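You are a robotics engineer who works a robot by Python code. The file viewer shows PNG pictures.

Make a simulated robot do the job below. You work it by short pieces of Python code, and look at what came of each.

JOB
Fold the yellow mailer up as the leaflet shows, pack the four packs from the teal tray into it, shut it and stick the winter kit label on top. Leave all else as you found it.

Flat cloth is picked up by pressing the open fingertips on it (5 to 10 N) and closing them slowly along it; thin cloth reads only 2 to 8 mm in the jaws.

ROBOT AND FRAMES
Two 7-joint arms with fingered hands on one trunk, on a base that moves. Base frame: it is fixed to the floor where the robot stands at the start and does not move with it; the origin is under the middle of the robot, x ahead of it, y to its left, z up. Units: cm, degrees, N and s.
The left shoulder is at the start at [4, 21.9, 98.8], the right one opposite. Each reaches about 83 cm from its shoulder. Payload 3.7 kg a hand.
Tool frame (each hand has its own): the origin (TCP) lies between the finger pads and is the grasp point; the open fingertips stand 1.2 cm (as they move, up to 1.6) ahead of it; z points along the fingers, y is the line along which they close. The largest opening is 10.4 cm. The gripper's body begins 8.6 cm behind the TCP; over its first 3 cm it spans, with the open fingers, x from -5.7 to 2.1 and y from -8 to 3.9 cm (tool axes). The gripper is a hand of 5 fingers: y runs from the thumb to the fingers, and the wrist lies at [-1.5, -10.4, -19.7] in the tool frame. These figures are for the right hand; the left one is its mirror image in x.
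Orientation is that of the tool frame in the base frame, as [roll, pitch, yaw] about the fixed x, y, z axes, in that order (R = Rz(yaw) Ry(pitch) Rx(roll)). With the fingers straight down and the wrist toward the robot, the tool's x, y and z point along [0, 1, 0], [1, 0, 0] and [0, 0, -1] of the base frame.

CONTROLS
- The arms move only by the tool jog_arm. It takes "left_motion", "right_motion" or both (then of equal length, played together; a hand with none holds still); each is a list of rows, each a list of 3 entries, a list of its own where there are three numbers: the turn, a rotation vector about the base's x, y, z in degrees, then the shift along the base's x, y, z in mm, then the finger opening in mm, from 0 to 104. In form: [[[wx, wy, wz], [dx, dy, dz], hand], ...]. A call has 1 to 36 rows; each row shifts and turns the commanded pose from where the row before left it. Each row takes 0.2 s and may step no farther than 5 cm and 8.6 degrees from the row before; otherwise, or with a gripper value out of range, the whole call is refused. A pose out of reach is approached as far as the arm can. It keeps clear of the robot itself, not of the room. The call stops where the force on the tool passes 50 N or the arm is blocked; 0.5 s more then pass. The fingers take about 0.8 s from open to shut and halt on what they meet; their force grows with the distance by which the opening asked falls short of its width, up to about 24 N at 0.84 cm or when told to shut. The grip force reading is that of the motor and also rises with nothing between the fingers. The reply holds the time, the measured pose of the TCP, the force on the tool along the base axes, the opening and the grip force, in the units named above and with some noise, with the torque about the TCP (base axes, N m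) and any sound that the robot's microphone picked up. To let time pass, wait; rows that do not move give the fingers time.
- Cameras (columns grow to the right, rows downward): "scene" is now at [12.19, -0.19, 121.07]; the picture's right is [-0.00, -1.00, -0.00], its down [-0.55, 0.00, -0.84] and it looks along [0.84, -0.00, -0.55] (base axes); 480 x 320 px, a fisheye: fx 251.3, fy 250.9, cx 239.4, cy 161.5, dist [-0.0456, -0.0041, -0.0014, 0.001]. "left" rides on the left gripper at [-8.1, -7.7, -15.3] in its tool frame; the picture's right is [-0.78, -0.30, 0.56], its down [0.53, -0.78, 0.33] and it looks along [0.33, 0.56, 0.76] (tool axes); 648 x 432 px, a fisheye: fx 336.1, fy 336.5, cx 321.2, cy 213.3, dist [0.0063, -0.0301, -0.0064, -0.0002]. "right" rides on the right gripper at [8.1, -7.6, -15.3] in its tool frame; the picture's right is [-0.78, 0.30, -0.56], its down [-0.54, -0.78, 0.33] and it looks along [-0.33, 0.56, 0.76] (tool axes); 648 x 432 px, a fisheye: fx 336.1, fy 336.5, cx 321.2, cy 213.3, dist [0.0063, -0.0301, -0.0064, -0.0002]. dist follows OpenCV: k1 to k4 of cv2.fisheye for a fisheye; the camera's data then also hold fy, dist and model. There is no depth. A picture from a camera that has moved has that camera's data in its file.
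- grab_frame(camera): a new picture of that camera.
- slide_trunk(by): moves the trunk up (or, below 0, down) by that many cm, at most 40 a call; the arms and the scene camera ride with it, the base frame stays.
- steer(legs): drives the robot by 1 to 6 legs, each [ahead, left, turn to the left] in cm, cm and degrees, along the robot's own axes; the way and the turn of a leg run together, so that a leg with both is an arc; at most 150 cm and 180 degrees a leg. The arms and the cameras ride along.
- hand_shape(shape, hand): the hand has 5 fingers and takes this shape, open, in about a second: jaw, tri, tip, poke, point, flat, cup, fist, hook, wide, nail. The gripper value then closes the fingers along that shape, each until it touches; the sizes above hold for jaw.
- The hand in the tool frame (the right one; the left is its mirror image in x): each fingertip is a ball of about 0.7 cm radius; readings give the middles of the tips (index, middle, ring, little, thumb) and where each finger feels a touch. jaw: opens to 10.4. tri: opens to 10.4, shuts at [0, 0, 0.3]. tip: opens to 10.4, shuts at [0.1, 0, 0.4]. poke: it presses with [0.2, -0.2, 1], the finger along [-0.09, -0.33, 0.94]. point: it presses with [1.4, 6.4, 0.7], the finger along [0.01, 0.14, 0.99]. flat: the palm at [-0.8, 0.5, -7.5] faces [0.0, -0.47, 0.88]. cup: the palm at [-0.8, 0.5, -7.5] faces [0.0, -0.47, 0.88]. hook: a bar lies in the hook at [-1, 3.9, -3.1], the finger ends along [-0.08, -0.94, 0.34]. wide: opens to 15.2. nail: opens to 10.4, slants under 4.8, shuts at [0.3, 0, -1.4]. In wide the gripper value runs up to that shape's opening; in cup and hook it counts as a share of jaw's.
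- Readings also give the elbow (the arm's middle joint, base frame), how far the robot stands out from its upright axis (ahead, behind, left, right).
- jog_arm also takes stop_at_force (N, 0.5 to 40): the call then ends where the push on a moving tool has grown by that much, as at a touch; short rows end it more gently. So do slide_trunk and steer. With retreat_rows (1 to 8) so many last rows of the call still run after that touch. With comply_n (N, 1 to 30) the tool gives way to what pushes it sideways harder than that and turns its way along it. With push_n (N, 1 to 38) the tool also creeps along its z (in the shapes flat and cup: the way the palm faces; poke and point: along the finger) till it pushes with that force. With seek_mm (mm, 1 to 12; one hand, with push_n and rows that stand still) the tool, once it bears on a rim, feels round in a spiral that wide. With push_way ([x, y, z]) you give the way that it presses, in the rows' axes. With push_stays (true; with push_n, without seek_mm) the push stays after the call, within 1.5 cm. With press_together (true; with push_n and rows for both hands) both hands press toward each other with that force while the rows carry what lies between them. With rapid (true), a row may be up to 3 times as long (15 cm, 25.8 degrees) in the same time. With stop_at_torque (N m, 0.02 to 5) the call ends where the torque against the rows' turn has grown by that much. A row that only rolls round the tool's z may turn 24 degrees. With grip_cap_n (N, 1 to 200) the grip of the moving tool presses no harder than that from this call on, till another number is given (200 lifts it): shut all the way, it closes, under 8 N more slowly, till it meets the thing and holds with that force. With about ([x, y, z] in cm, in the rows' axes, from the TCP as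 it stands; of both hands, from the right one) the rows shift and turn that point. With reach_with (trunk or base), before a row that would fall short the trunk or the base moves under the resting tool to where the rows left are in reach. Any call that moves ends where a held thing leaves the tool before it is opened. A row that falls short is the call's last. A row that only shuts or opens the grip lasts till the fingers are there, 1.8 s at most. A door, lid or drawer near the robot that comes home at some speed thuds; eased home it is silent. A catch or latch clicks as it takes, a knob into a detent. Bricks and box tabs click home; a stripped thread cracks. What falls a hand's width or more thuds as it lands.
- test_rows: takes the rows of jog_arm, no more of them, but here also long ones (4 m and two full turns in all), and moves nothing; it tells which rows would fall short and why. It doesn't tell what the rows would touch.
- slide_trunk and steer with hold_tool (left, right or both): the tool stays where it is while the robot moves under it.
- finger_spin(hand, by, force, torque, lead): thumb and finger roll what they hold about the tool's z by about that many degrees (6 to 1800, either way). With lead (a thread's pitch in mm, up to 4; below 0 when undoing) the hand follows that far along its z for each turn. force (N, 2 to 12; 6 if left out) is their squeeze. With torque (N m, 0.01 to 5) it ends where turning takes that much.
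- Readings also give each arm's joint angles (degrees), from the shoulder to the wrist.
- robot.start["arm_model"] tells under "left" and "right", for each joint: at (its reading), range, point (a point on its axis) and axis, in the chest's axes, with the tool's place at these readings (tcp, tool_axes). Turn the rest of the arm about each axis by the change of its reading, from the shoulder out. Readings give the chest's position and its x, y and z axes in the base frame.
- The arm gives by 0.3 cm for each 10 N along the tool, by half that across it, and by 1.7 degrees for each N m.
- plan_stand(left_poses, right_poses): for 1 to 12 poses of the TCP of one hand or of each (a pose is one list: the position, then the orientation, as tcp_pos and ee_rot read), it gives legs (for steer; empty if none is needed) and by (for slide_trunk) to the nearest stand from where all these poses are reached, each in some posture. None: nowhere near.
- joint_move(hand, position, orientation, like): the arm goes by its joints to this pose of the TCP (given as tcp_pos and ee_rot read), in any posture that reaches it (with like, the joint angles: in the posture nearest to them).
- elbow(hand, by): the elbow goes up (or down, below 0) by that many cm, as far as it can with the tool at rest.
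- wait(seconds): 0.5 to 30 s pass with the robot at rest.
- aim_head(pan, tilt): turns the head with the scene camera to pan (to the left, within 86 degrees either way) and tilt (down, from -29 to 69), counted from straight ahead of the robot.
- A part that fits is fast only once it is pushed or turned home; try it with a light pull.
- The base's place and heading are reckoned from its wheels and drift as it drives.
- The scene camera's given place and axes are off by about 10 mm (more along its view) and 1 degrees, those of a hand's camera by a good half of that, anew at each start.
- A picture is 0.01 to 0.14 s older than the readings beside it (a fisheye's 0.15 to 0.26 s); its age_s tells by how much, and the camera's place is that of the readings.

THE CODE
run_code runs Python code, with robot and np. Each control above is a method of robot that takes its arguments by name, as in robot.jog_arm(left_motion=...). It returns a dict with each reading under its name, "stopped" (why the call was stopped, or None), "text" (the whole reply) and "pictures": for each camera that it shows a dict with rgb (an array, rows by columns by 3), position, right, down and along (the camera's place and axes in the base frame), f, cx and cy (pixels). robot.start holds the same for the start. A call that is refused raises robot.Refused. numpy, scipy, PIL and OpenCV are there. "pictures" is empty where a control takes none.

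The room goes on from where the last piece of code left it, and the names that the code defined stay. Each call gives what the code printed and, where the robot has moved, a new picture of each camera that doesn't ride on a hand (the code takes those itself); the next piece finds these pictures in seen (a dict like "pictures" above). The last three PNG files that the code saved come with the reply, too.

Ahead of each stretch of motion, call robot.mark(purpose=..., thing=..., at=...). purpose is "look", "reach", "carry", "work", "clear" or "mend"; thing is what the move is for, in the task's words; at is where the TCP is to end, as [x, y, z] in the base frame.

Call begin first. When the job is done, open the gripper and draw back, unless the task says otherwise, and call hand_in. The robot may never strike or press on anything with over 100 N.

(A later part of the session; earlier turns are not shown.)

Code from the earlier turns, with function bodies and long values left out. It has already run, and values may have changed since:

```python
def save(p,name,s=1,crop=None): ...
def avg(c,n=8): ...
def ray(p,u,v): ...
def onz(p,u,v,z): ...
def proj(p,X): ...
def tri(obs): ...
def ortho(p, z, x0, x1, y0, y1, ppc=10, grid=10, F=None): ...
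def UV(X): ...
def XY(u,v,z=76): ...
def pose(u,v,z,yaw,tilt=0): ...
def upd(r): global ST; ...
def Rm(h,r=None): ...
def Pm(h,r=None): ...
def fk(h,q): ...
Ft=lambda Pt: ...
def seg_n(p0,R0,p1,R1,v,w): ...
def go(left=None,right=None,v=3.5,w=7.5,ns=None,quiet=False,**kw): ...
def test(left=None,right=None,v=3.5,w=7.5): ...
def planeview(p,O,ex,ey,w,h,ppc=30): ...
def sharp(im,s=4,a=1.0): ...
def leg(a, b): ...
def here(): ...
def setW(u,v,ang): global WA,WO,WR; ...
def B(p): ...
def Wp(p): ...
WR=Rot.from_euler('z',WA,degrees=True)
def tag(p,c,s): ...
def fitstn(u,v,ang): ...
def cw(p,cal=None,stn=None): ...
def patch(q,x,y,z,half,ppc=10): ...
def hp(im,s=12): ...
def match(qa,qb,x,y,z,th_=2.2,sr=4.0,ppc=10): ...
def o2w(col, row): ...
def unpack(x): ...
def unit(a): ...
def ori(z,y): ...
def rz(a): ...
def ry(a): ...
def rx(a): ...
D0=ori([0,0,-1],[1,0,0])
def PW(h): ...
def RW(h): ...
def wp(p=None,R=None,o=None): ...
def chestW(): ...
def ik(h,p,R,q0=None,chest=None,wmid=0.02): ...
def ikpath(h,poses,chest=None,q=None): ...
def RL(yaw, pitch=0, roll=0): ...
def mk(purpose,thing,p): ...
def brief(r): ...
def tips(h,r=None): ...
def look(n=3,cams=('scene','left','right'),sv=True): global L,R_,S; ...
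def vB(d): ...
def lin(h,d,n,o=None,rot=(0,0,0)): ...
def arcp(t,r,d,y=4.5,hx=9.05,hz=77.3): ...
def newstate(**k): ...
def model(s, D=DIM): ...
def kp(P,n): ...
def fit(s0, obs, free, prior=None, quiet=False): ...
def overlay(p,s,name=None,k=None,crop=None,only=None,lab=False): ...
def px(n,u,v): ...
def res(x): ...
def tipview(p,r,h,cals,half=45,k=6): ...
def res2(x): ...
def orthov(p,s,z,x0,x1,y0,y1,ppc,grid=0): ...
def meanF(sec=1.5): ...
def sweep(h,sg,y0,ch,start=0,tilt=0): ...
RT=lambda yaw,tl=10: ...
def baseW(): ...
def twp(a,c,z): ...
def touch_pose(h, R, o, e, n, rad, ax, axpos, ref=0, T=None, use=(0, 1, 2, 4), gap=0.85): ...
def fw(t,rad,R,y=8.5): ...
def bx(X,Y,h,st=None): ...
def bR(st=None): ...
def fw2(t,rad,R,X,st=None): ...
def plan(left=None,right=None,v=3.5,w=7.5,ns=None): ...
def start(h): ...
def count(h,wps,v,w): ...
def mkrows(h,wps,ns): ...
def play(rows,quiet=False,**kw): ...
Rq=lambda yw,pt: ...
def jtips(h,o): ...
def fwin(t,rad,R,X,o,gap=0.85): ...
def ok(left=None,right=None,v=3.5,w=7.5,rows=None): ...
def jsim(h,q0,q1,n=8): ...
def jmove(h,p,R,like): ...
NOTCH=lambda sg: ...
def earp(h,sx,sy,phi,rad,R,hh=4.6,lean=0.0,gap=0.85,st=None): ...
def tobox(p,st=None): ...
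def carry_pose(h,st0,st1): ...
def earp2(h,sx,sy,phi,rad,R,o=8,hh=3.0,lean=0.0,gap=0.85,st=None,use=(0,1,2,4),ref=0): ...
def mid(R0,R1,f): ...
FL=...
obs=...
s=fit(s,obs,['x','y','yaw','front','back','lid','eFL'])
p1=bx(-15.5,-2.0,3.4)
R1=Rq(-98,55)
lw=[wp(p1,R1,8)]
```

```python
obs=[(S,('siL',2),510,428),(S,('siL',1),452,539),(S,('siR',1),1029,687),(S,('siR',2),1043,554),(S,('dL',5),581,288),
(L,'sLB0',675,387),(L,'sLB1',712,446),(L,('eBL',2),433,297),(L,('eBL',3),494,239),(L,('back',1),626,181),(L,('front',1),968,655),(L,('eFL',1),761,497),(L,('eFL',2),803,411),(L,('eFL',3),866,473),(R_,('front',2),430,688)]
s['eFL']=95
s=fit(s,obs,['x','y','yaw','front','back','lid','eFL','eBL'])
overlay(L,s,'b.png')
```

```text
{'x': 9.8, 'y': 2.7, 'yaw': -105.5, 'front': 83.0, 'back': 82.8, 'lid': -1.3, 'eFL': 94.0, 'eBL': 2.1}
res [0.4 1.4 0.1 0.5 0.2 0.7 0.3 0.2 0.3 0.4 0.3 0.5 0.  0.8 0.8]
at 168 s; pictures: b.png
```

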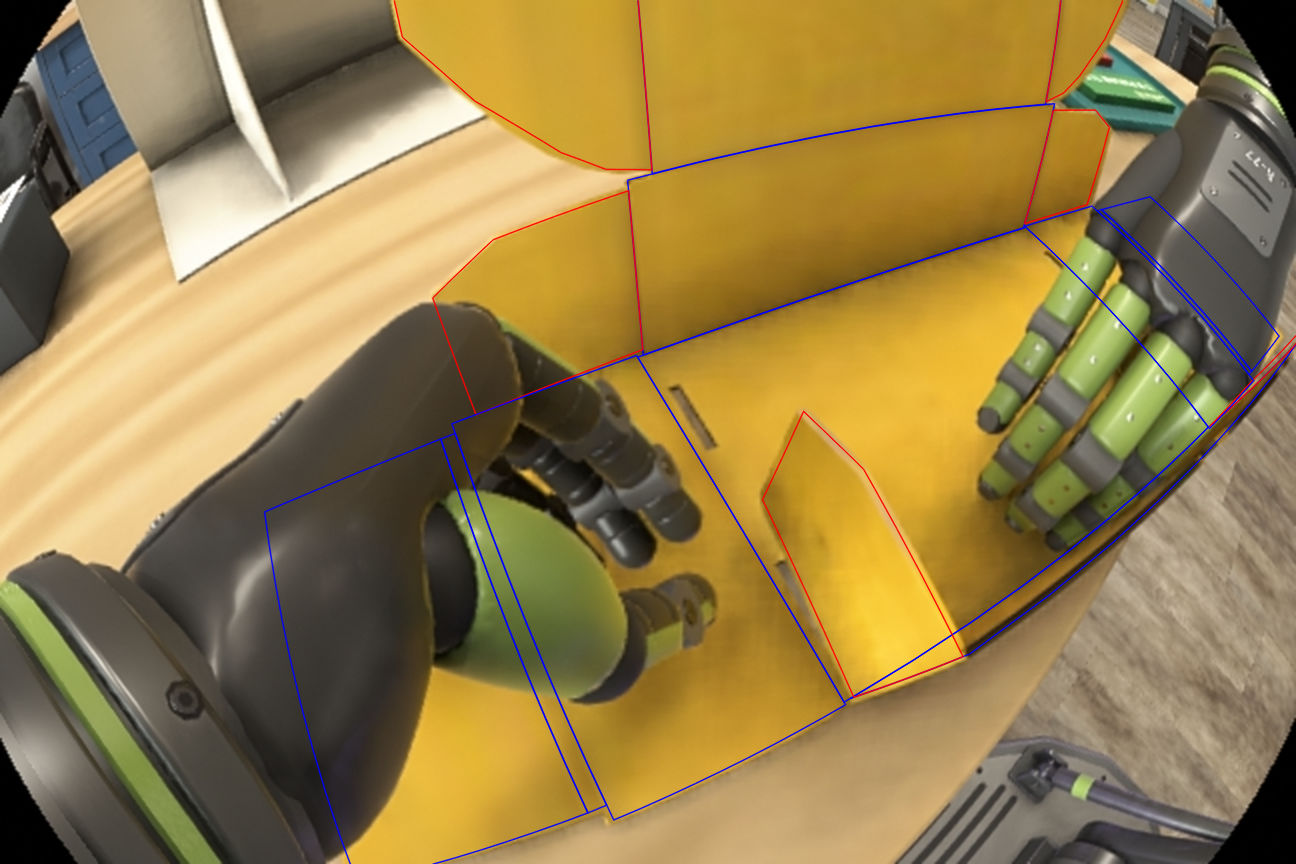

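```python
R9=Rq(-90,55)
BL=[(earp2('left',-1,1,ph,rad,Rq(yw,55),o=o,lean=.35,hh=3.1,use=(0,1,2)),Rq(yw,55),o) for ph,yw,o,rad in ((-10,-90,60,5.3),(20,-90,60,5.3),(45,-90,50,5.3),(65,-90,30,5.1),(85,-91,8,4.8),(105,-92,8,4.5),(123,-93,8,4.3))]
print([tobox(p).round(1) for p,_,_ in BL])
app=[wp(bx(-21.2,2.0,3.2),Rq(-93,55),50),wp(bx(-21.4,5.6,3.0),R9,60),wp(bx(-20,6.2,2.9),R9,60),wp(BL[0][0],R9,60)]
sw=[wp(p,R,o) for p,R,o in BL[1:]]
if ok(app+sw):
    mk('reach','back-left ear of the mailer',BL[0][0])
    r=go(app,v=2.5)
    print(tobox(tips('left')).round(1))
    if not r['stopped'] and np.linalg.norm(r['left_ft_force'])<3:
        mk('work','back-left ear of the mailer',BL[-1][0])
        r=go(sw,stop_at_force=8)
look()
```

```text
[array([-17.6,   6.5,   3.1]), array([-17.8,   3.3,   3.1]), array([-16.9,   1.7,   3.1]), array([-15.5,   1.5,   3.1]), array([-13.9,   2.2,   3.1]), array([-12.3,   2.4,   3.1]), array([-11. ,   2.9,   3.1])]
t=172.0 stopped=None
 l p=[20.83 17.78 80.28] z=[-0.15 -0.55 -0.82] y=[ 0.96 -0.27  0.  ] F=[ 0.3  0.1 -0.3] w=5.93 g=0.1 q=[ 64  42 -97  76 116 -18   1] el=[ -7.  47. 110.]
 r p=[ 4.4   0.88 78.31] z=[ 0.11  0.03 -0.99] y=[-0.06  1.    0.02] F=[ 0.3 -2.  21.7] w=9.21 g=0.0 q=[  94   22 -144  103   48    1   20] el=[  1. -27. 121.]
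 ! right_still pressing with: 22
 ! right_touch: [[0.7, 5.35, 1.01], [-0.73, 6.24, 1.26], -, -, [0.35, -6.55, 0.81]]
[[-16.7  10.4   3.1]
 [-18.1  10.4   2.1]
 [-19.7  10.4   1.6]
 [-21.6  10.7   1.7]
 [-17.3   2.8   2.9]]
t=175.9 stopped=stopped in row 4 (left hand): the force on the tool changed by as much as was asked; the commanded pose now lies on the row's line, as far along as the tool got
 l p=[15.9  17.13 80.26] z=[-0.14 -0.55 -0.82] y=[ 0.97 -0.25  0.  ] F=[5.  3.3 0. ] w=2.04 g=23.1 q=[  82   42 -128   90  103    3   28] el=[ -6.  47. 116.]
 r p=[ 4.45  0.85 78.32] z=[ 0.11  0.03 -0.99] y=[-0.06  1.    0.02] F=[-0.3 -4.1 22.8] w=9.1 g=0.1 q=[  94   22 -144  103   48    1   20] el=[  1. -28. 121.]
 ! left_touch: [[-0.86, 2.42, 1.02], [0.67, 0.78, 0.93], -, -, [0.03, 0.12, -0.43]]
 ! right_still pressing with: 22
 ! right_touch: [[0.9, 5.65, 1.08], [-0.72, 6.14, 1.21], -, -, [0.6, -6.49, 0.73]]
 ! stopped in row 4 (left hand): the force on the tool changed by as much as was asked; the commanded pose now lies on the row's line, as far along as the tool got
at 177 s; pictures: scene, a.png, b.png, c.png
```

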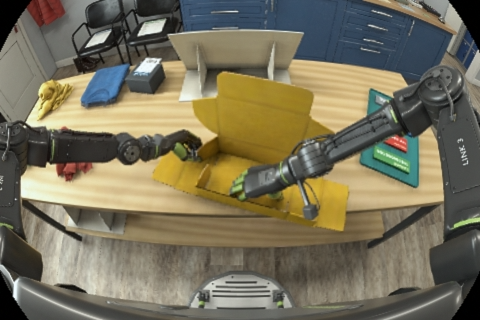

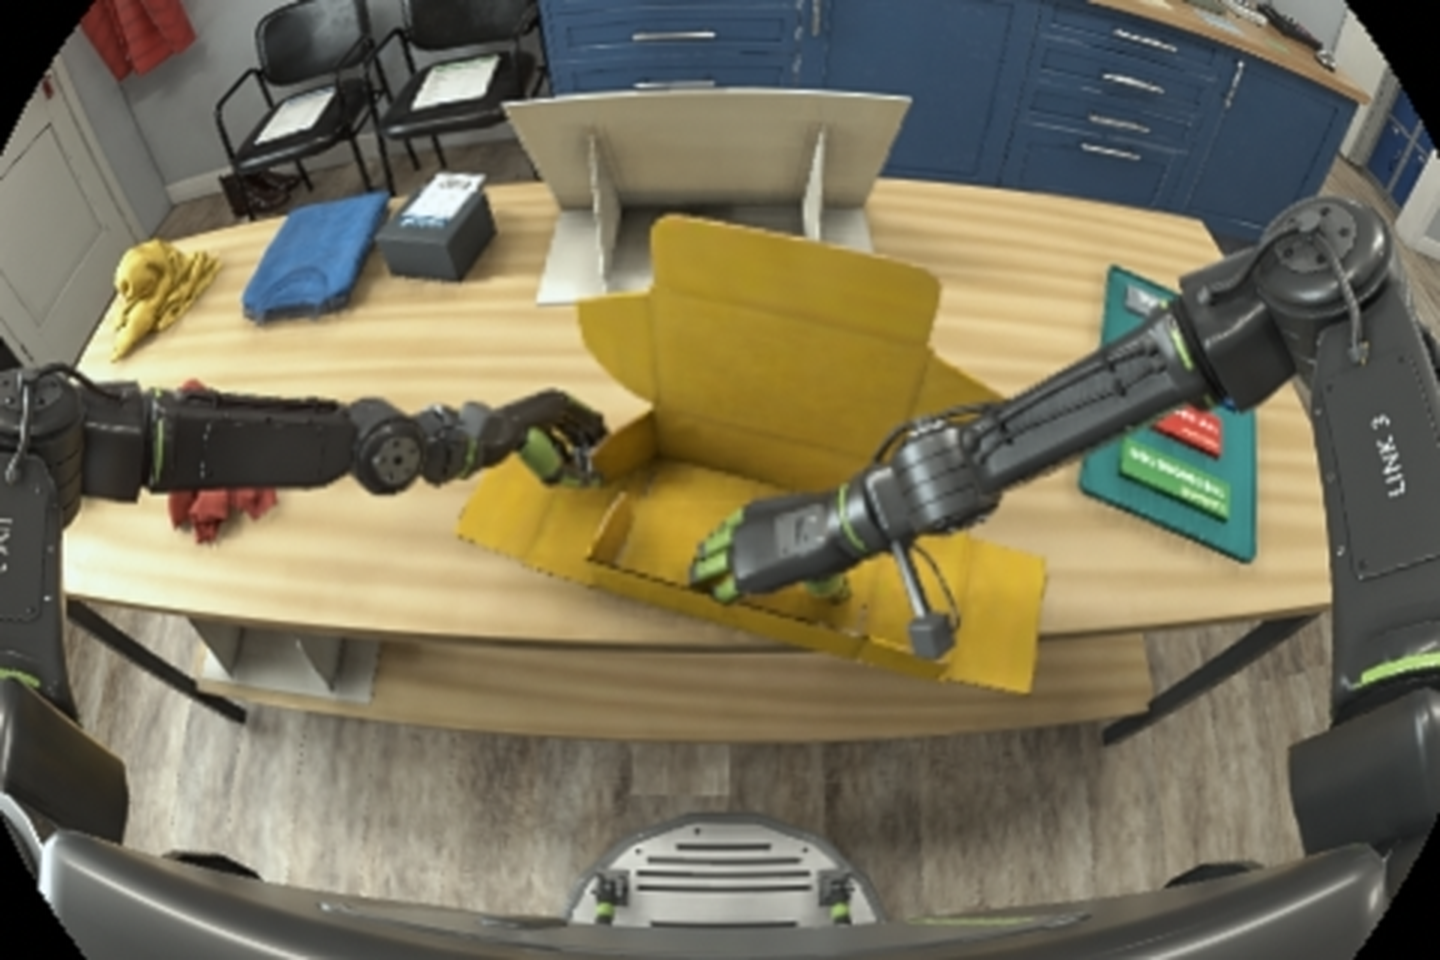

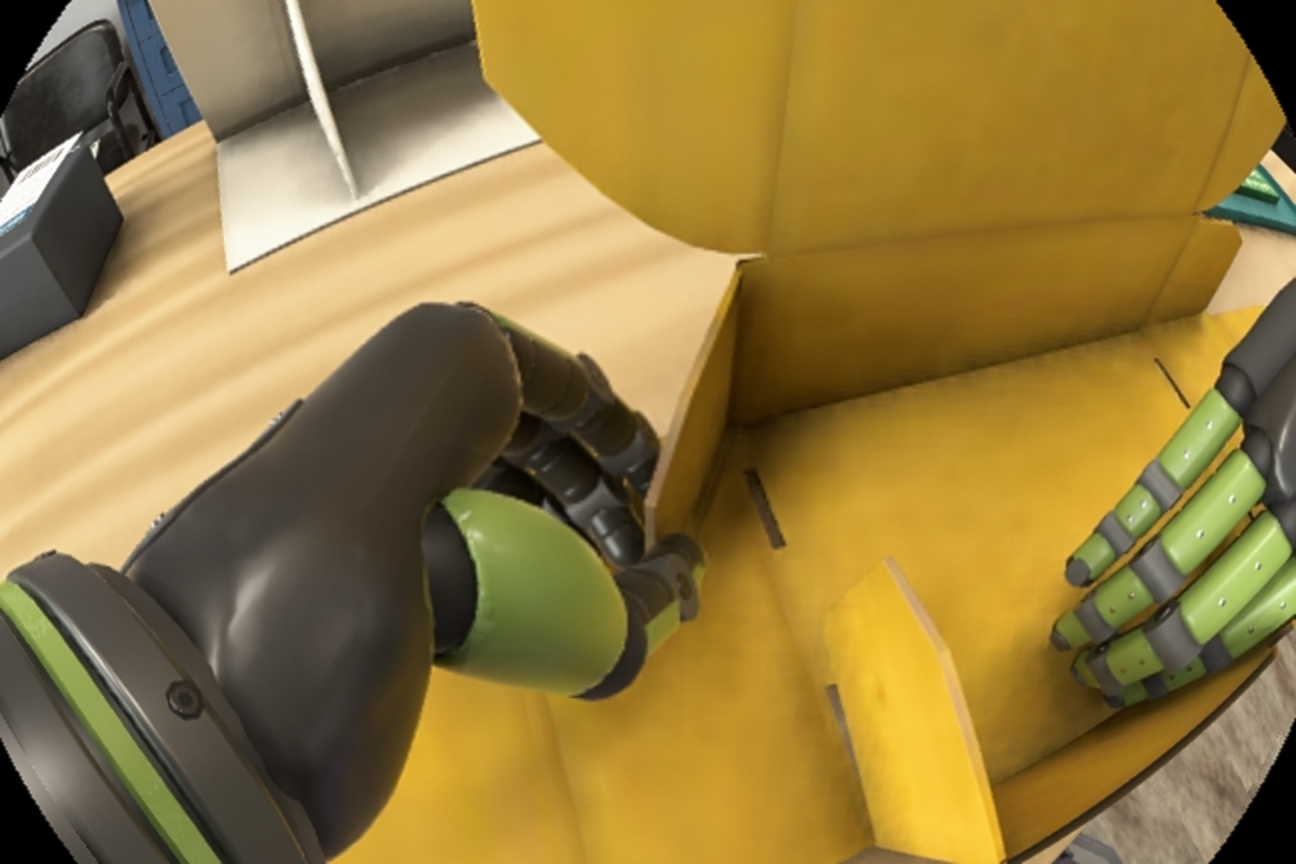

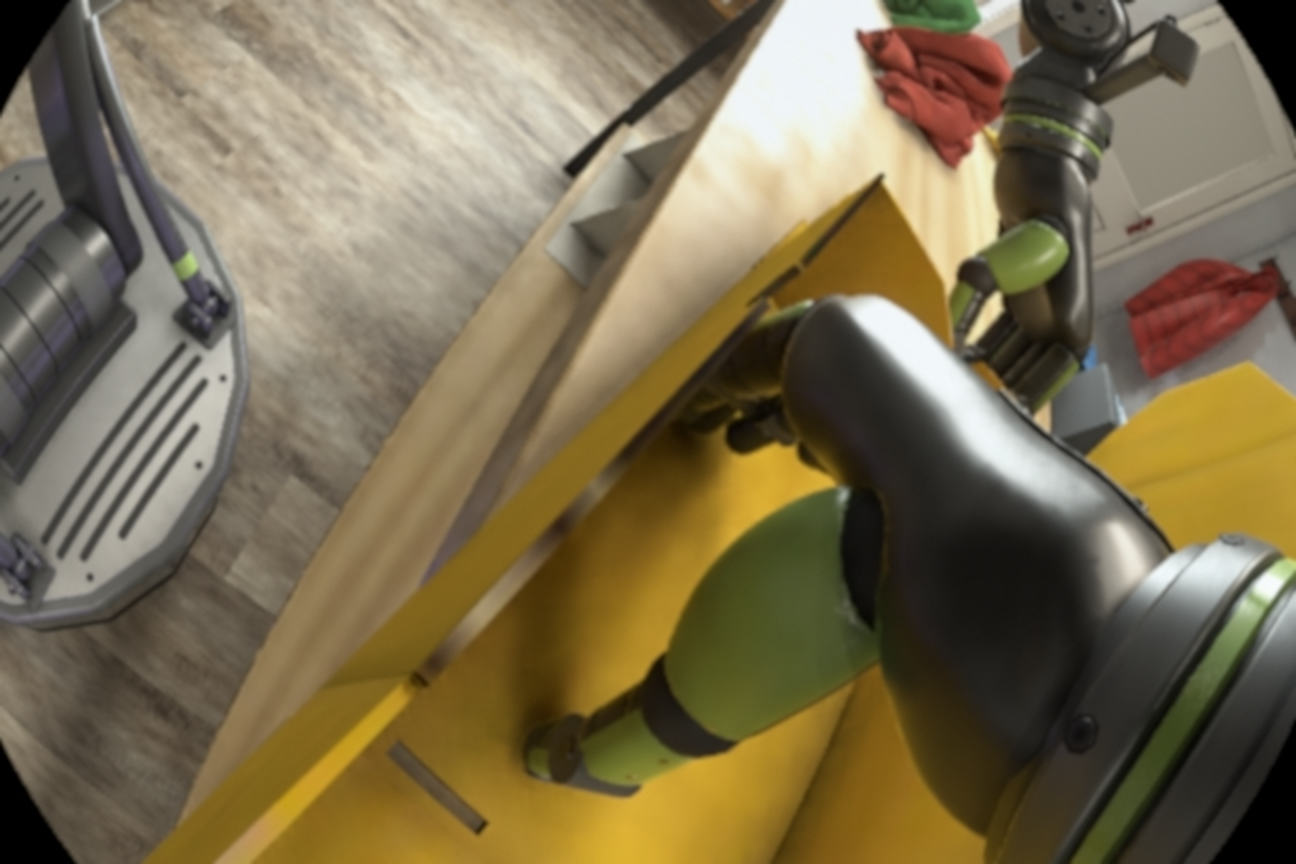

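```python
obs=[(S,('siL',1),458,533),(S,('siR',1),1030,692),(S,('siR',2),1046,559),(S,('dL',5),578,302),
(L,'sLB0',751,470),(L,'sLB1',780,547),(L,('back',1),737,261),(L,('eBL',3),648,508),(L,('eFL',1),824,617),(L,('eFL',2),890,558),(L,('eFL',3),943,653),(R_,('front',2),419,681),(S,('eBL',3),593,455)]
s['eBL']=55
s=fit(s,obs,['x','y','yaw','front','back','lid','eFL','eBL'])
overlay(L,s,'b.png'); overlay(S,s,'a.png',crop=None)
print(tobox(tips('left')).round(1),tobox(PW('left')))
```

```text
{'x': 9.8, 'y': 2.7, 'yaw': -106.6, 'front': 83.6, 'back': 107.6, 'lid': -34.6, 'eFL': 94.4, 'eBL': 39.6}
res [ 1.4  0.7  1.1  0.3  0.9  0.4 13.7  4.4  0.7  0.3  0.5  1.1  1.6]
[[-15.1   4.3   3.1]
 [-16.5   2.8   2.4]
 [-17.8   3.3   1.6]
 [-19.8   3.4   1.7]
 [-15.4   1.5   3.3]] [-15.57101962   1.70488936   3.11      ]
at 177 s; pictures: b.png, a.png
```

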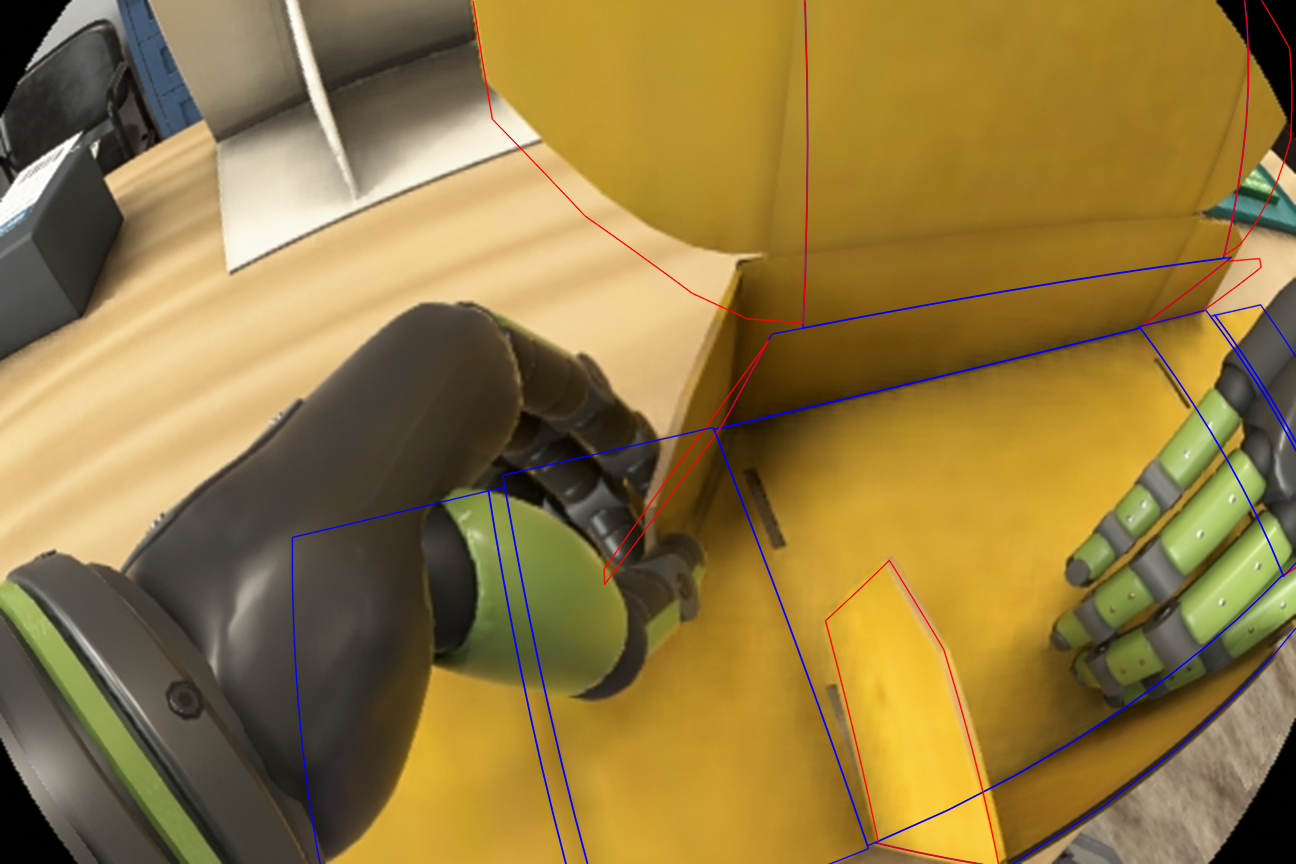

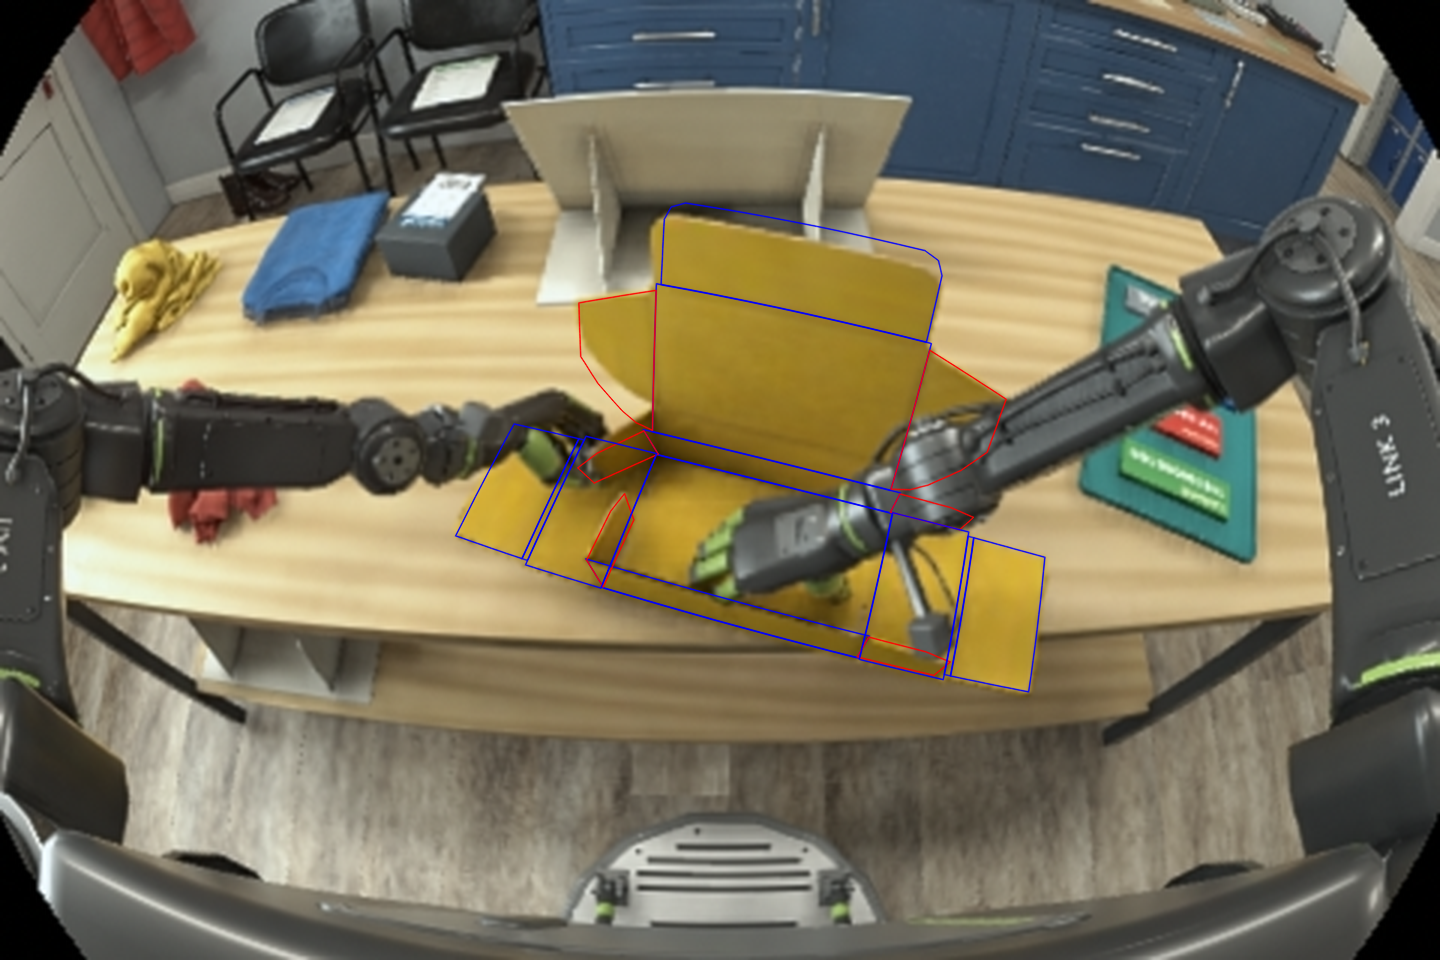

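```python
obs[7]=(L,('eBL',2),648,508); obs[-1]=(S,('eBL',2),593,455)
s.update(back=90,lid=-3,eBL=55)
s=fit(s,obs,['x','y','yaw','front','back','lid','eFL','eBL'])
BL=[(earp2('left',-1,1,ph,rad,Rq(yw,55),o=o,lean=.1,hh=3.1,use=(0,1,2)),Rq(yw,55),o) for ph,yw,o,rad in ((58,-91,42,4.9),(75,-95,42,4.7),(92,-99,40,4.5),(98,-99,8,4.4),(110,-97,8,4.3),(123,-94,8,4.3))]
print([tobox(p).round(1) for p,_,_ in BL])
sw=[wp(p,R,o) for p,R,o in BL]
if ok(sw):
    mk('work','back-left ear of the mailer',BL[-1][0])
    go([wp(BL[0][0],BL[0][1],42)],ns=[2])
    r=go(sw[1:],stop_at_force=8)
look()
```

```text
{'x': 9.8, 'y': 2.6, 'yaw': -106.7, 'front': 83.6, 'back': 88.9, 'lid': -0.1, 'eFL': 93.5, 'eBL': 53.5}
res [1.1 0.3 0.6 1.2 0.7 0.7 1.1 0.5 0.5 0.3 0.8 0.6 1.2]
[array([-15.9,   1.3,   3.1]), array([-14.8,   0.7,   3.1]), array([-13.7,   0.7,   3.1]), array([-13. ,   2.3,   3.1]), array([-12. ,   2.4,   3.1]), array([-11. ,   2.6,   3.1])]
t=179.5 stopped=None
 l p=[15.07 17.26 80.19] z=[-0.18 -0.54 -0.82] y=[ 0.95 -0.31 -0.  ] F=[0.5 0.5 1. ] w=3.11 g=0.0 q=[  65   48 -103   89  102  -12   14] el=[ -9.  49. 111.]
 r p=[ 4.31  0.89 78.19] z=[ 0.1   0.03 -0.99] y=[-0.05  1.    0.02] F=[-0.2 -3.1 22.3] w=9.14 g=0.0 q=[  94   22 -144  103   49    1   20] el=[  1. -28. 121.]
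 ! left_touch: [[-0.97, 2.92, 0.74], -, -, -, -]
 ! right_still pressing with: 22
 ! right_touch: [[1.03, 5.73, 1.05], [-0.64, 6.25, 1.15], -, -, [0.5, -6.51, 0.81]]
t=182.5 stopped=None
 l p=[14.88 12.26 80.31] z=[-0.21 -0.54 -0.82] y=[ 0.93 -0.37 -0.  ] F=[ 1.1  1.6 -1.1] w=0.8 g=0.0 q=[  70   41 -108   88   96  -10   24] el=[ -6.  47. 112.]
 r p=[ 4.28  1.02 78.28] z=[ 0.1   0.03 -0.99] y=[-0.06  1.    0.02] F=[-1.9 -2.8 21.7] w=9.23 g=0.0 q=[  94   22 -144  103   49    1   20] el=[  1. -28. 121.]
 ! left_touch: [[-1.07, 1.61, 0.59], -, -, -, -]
 ! right_still pressing with: 22
 ! right_touch: [[0.9, 5.6, 1.01], -, -, -, [0.28, -6.39, 0.78]]
at 183 s; pictures: scene, a.png, b.png, c.png
```

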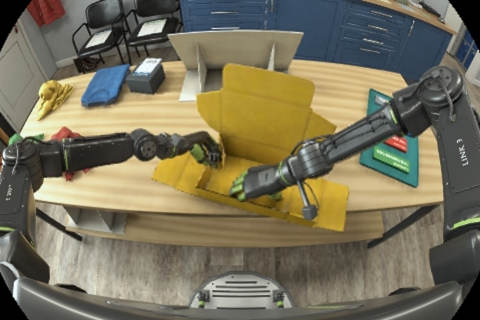

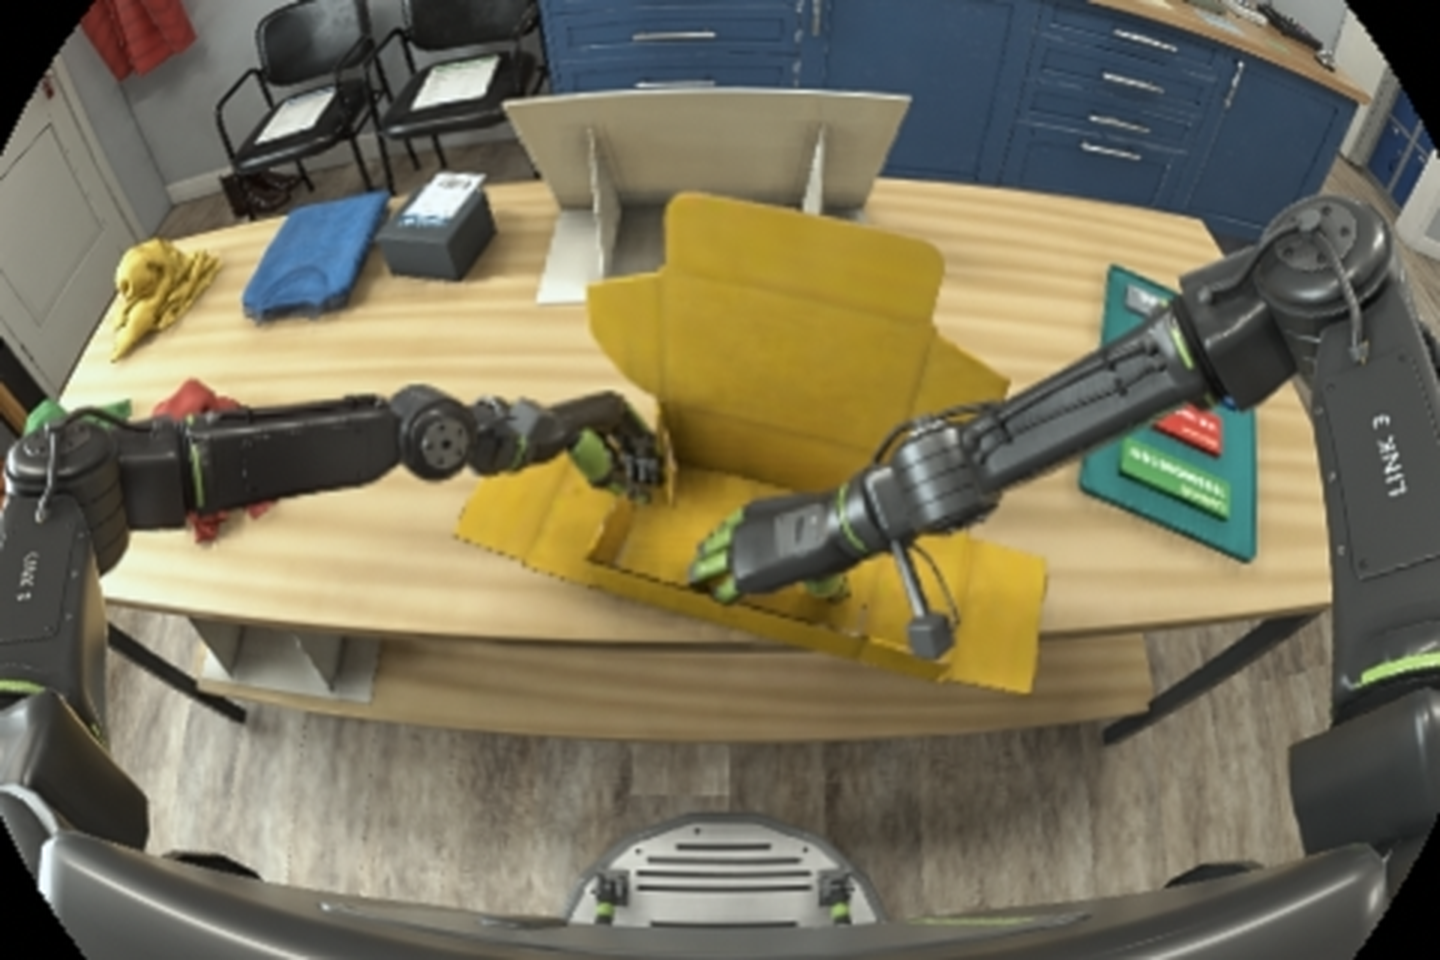

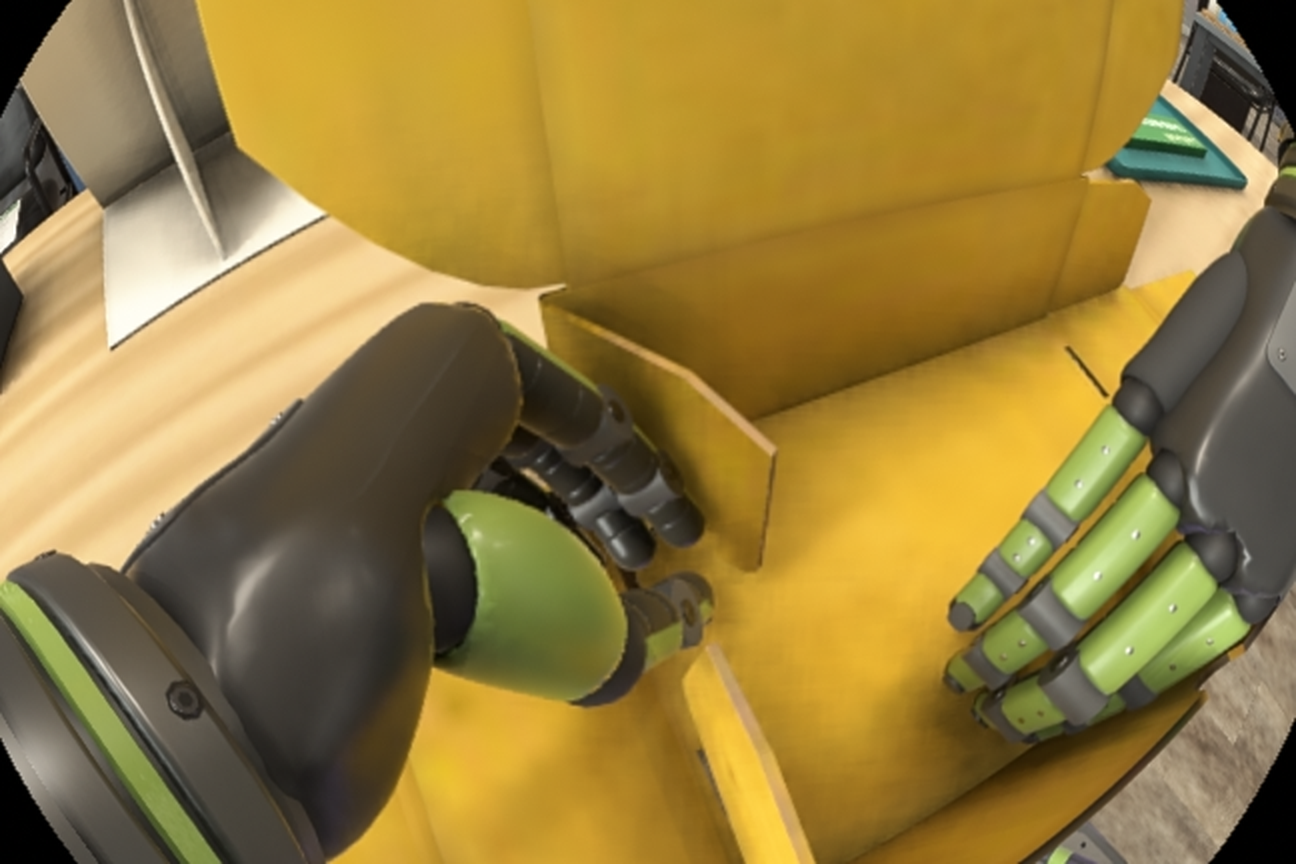

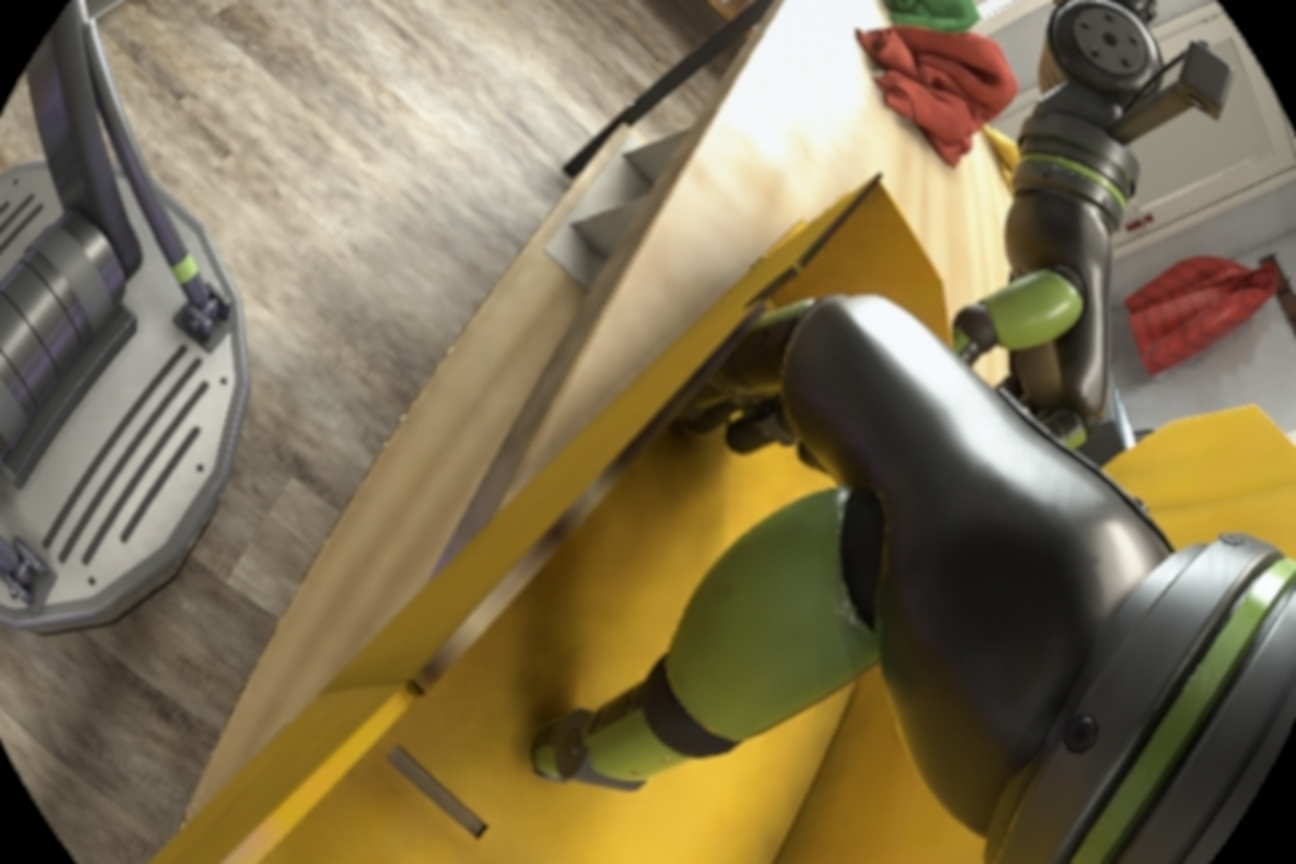

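```python
obs=[(S,('siL',1),454,536),(S,('siR',1),1030,693),(S,('siR',2),1046,560),(S,('dL',5),587,284),
(L,('back',1),541,296),(L,('eBL',3),692,374),(L,('eBL',2),775,450),(L,('eBL',1),758,569),(L,('eFL',2),711,647),(L,('eBR',2),1149,197),(L,'sRB0',1068,347),(L,'sRB1',1106,394),(R_,('front',2),417,688)]
s.update(eBL=120)
s=fit(s,obs,['x','y','yaw','front','back','lid','eFL','eBL'])
print(tobox(tips('left')).round(1),tobox(PW('left')))
```

```text
{'x': 9.6, 'y': 2.6, 'yaw': -106.6, 'front': 84.8, 'back': 80.4, 'lid': 1.9, 'eFL': 93.7, 'eBL': 122.9}
res [1.2 0.4 0.5 0.4 0.1 0.1 0.3 0.3 0.1 0.2 0.4 0.4 0.1]
[[-10.1   3.    3.2]
 [-11.3   3.4   2.2]
 [-12.9   3.6   1.6]
 [-14.8   4.    1.7]
 [-10.7   1.    2.9]] [-10.80535072   2.25959188   3.16      ]
at 183 s; pictures: none, as the robot has not moved
```

```python
def RR(yaw,pitch=0,roll=0): return rz(yaw)*ry(pitch)*rx(roll)*ori([1,0,0],[0,-1,0])
def Rr_(yaw,pitch): return bR()*RR(yaw,pitch)
DB=lambda: bR()*D0
R9r=Rr_(90,55)
FR=[(earp2('right',1,-1,ph,rad,Rr_(yw,55),o=64,lean=.1,hh=2.9,use=(4,),ref=4),Rr_(yw,55),64) for ph,yw,rad in ((-18,90,5.3),(20,90,5.3),(45,90,5.3),(70,90,5.2),(95,90,5),(123,90,4.8))]
print([tobox(p).round(1) for p,_,_ in FR])
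Rr0=RW('right'); pr0=tobox(PW('right')); Rl0=RW('left')
lw=[wp(bx(-14.3,2.2,4.0),Rl0,8),wp(bx(-14.3,1.0,11.2),Rq(-92,62),20),wp(bx(-9,0,11.5),Rq(-90,80),80),wp(bx(-5.3,-.3,10),DB(),104),wp(bx(-5.3,-.4,4),DB(),104)]
pf=tobox(FR[0][0])
rw=[wp(bx(pr0[0],pr0[1]+.6,2.2),Rr0,104),wp(bx(pr0[0]+1,-3,11.2),Rr0,100),wp(bx(12,-4.5,12),mid(Rr0,R9r,.5),80),wp(bx(pf[0]+2,pf[1],10.5),R9r,64),wp(bx(*pf),R9r,64)]
test(lw,rw)
q=ikpath('right',[(Wp(p),WR.inv()*R) for p,R,o in rw]); ikpath('right',[(p,R) for p,R,o in FR],q=q)
ikpath('left',[(Wp(p),WR.inv()*R) for p,R,o in lw])
print({k:len(v) for k,v in plan(lw,rw).items()})
```

```text
[array([16.8, -6.2,  3.1]), array([17.3, -2.8,  3.1]), array([16.3, -0.7,  3.1]), array([14.6,  0.8,  3.1]), array([12.4,  1.3,  3.1]), array([10.1,  0.7,  3.1])]
right hand would fall short: row 18, 19, 20 (row 18: the arm would meet the robot's body; short by 0.5 cm and 4.0 degrees; another posture of the arm reaches the last pose; with reach_with the robot looks for a place from which the rows are in reach)
left fingertips at the last pose, as now bent (base frame): [[109.6, -0.2, 80.6], [110.1, -1.8, 80.7], [110.4, -3.4, 81.1], [110.6, -4.9, 82.3], [112.0, -0.2, 80.9]]
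right fingertips at the last pose, as now bent (base frame): [[105.2, 19.8, 79.1], [104.2, 21.0, 78.2], [103.9, 22.5, 77.5], [103.6, 24.9, 78.2], [115.7, 23.5, 79.1]]
[ 4.9  0.8 79.4] [  96.   22. -145.  103.   32.    2.   38.] err 0.00 elbow [  1. -27. 122.] wrist [  5. -10.  99.]
[ 5.6 -0.4 88.4] [ 112.   25. -147.  112.   -8.    7.   85.] err 0.00 elbow [ -1. -29. 130.] wrist [  6. -11. 108.]
[ 1.9 -7.7 89.2] [  68.   70. -102.  131.   35.  -23.   52.] err 0.00 elbow [-17. -46. 116.] wrist [ -5. -21. 105.]
[ -1.7 -13.6  87.6] [ 17.  80. -69. 143. -11. -47. 128.] err 0.00 elbow [-26. -48. 114.] wrist [-15. -23. 103.]
[ -1.2 -11.7  80.3] [ -6.  63. -49. 130. -15. -43. 116.] err 0.00 elbow [-29. -44. 105.] wrist [-15. -21.  96.]
[ -1.2 -11.7  80.3] [-13.  60. -40. 130. -11. -41. 108.] err 0.00 elbow [-31. -43. 104.] wrist [-15. -21.  96.]
[  2.  -13.2  80.3] [-11.  58. -35. 126.  -1. -39. 100.] err 0.00 elbow [-31. -43. 103.] wrist [-12. -22.  96.]
[  4.3 -12.9  80.3] [ -8.  55. -33. 123.   6. -39.  92.] err 0.00 elbow [-30. -42. 102.] wrist [ -9. -22.  96.]
[  6.2 -11.6  80.3] [ -5.  50. -33. 121.   9. -42.  87.] err 0.00 elbow [-29. -40. 100.] wrist [ -7. -21.  96.]
[ 7.3 -9.7 80.3] [ -3.  44. -33. 120.  10. -45.  83.] err 0.00 elbow [-28. -38.  97.] wrist [ -6. -19.  96.]
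[ 7.4 -7.3 80.3] [ -2.  39. -34. 120.   7. -49.  81.] err 0.00 elbow [-28. -36.  96.] wrist [ -6. -16.  96.]
[15.8 15.6 81.2] [ 51.  45. -78.  87.  92. -28.  13.] err 0.00 elbow [-11.  48. 106.] wrist [11. 31. 96.]
[14.7 16.  88.4] [ 50.  50. -66. 104.  65. -43.  39.] err 0.00 elbow [-12.  50. 107.] wrist [  8.  29. 105.]
[12.2 11.2 88.6] [ 54.  39. -72. 115.  37. -67.  60.] err 0.00 elbow [ -8.  46. 106.] wrist [  4.  19. 108.]
[10.9  7.7 87.2] [ 58.  29. -82. 113.  28. -78.  67.] err 0.00 elbow [ -5.  41. 106.] wrist [  1.  12. 107.]
[10.8  7.7 81.2] [ 49.  28. -80. 107.  19. -73.  64.] err 0.00 elbow [ -7.  40. 102.] wrist [  1.  12. 101.]
{'left': 23, 'right': 23}
at 185 s; pictures: scene
```

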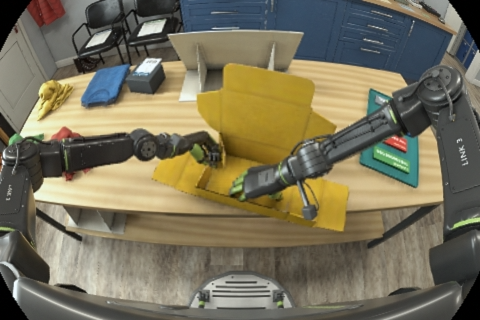

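```python
rw=[wp(bx(pr0[0]+.6,pr0[1]+1.0,2.2),Rr0,100),wp(bx(10,-1.5,4.5),mid(Rr0,R9r,.3),70),wp(bx(18,-1,5),mid(Rr0,R9r,.75),64),wp(bx(22,-3.0,4),R9r,64),wp(bx(21.5,pf[1],3.3),R9r,64),wp(bx(pf[0]+.6,pf[1],3.1),R9r,64)]
lw=[wp(bx(-14.3,2.2,4.0),Rl0,8),wp(bx(-14.3,1.0,11.2),Rq(-92,62),20),wp(bx(-9,0,11.5),Rq(-90,80),80),wp(bx(-5.3,-.3,10),DB(),104),wp(bx(-5.3,-.3,5),DB(),104),wp(bx(-5.3,-.4,2.4),DB(),104)]
ikpath('right',[(Wp(p),WR.inv()*R) for p,R,o in rw])
if ok(lw,rw):
    mk('clear','back-left ear of the mailer',Wp(lw[0][0]))
    go(lw[:1],v=2,quiet=True)
    look(1,sv=False); Lmid,Smid=L,S; save(L,'b.png',2)
    mk('reach','front-right ear of the mailer, other hand to the floor',FR[0][0])
    lw[0]=wp(bx(-14.5,2.0,6.5),Rl0,8)
    go(lw,rw)
    look(sv=False); save(S,'a.png',3); save(R_,'c.png',2)
```

```text
[ 5.1  0.2 79.4] [  96.   23. -146.  103.   26.    3.   43.] err 0.00 elbow [  1. -28. 122.] wrist [  5. -11.  99.]
[ 5.3 -6.6 81.6] [ 61.  58. -99. 111.  74. -20.  -8.] err 0.00 elbow [-13. -42. 112.] wrist [  2. -20.  99.]
[  3.5 -14.4  82.2] [  0.  68. -39. 121.  29. -22.  58.] err 0.00 elbow [-27. -46. 108.] wrist [ -7. -27.  98.]
[  0.5 -17.7  81.2] [-30.  58. -13. 127.  12. -31.  85.] err 0.00 elbow [-36. -43. 105.] wrist [-13. -27.  96.]
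[ -2.5 -16.3  80.4] [-35.  58. -15. 130.  -1. -31.  94.] err 0.00 elbow [-37. -43. 106.] wrist [-16. -25.  96.]
[ -1.3 -12.3  80.2] [-23.  53. -27. 130.  -3. -39.  94.] err 0.00 elbow [-35. -42. 102.] wrist [-15. -21.  96.]
t=193.9 stopped=None
 l p=[10.92  7.88 79.57] z=[-0. -0. -1.] y=[ 0.96 -0.29 -0.  ] F=[0.1 0.2 0. ] w=10.3 g=0.0 q=[  72   26 -110  105   25  -61   88] el=[ -2.  39. 111.]
 r p=[ -1.12 -13.04  79.66] z=[ 0.17  0.54 -0.82] y=[ 0.96 -0.29  0.  ] F=[-2.5 -4.1 12. ] w=6.37 g=0.1 q=[ -8  64 -46 130 -14 -41 116] el=[-30. -45. 106.]
 ! right_touch: [-, -, [-3.07, 3.87, 0.8], -, -]
at 194 s; pictures: scene, b.png, a.png, c.png
```

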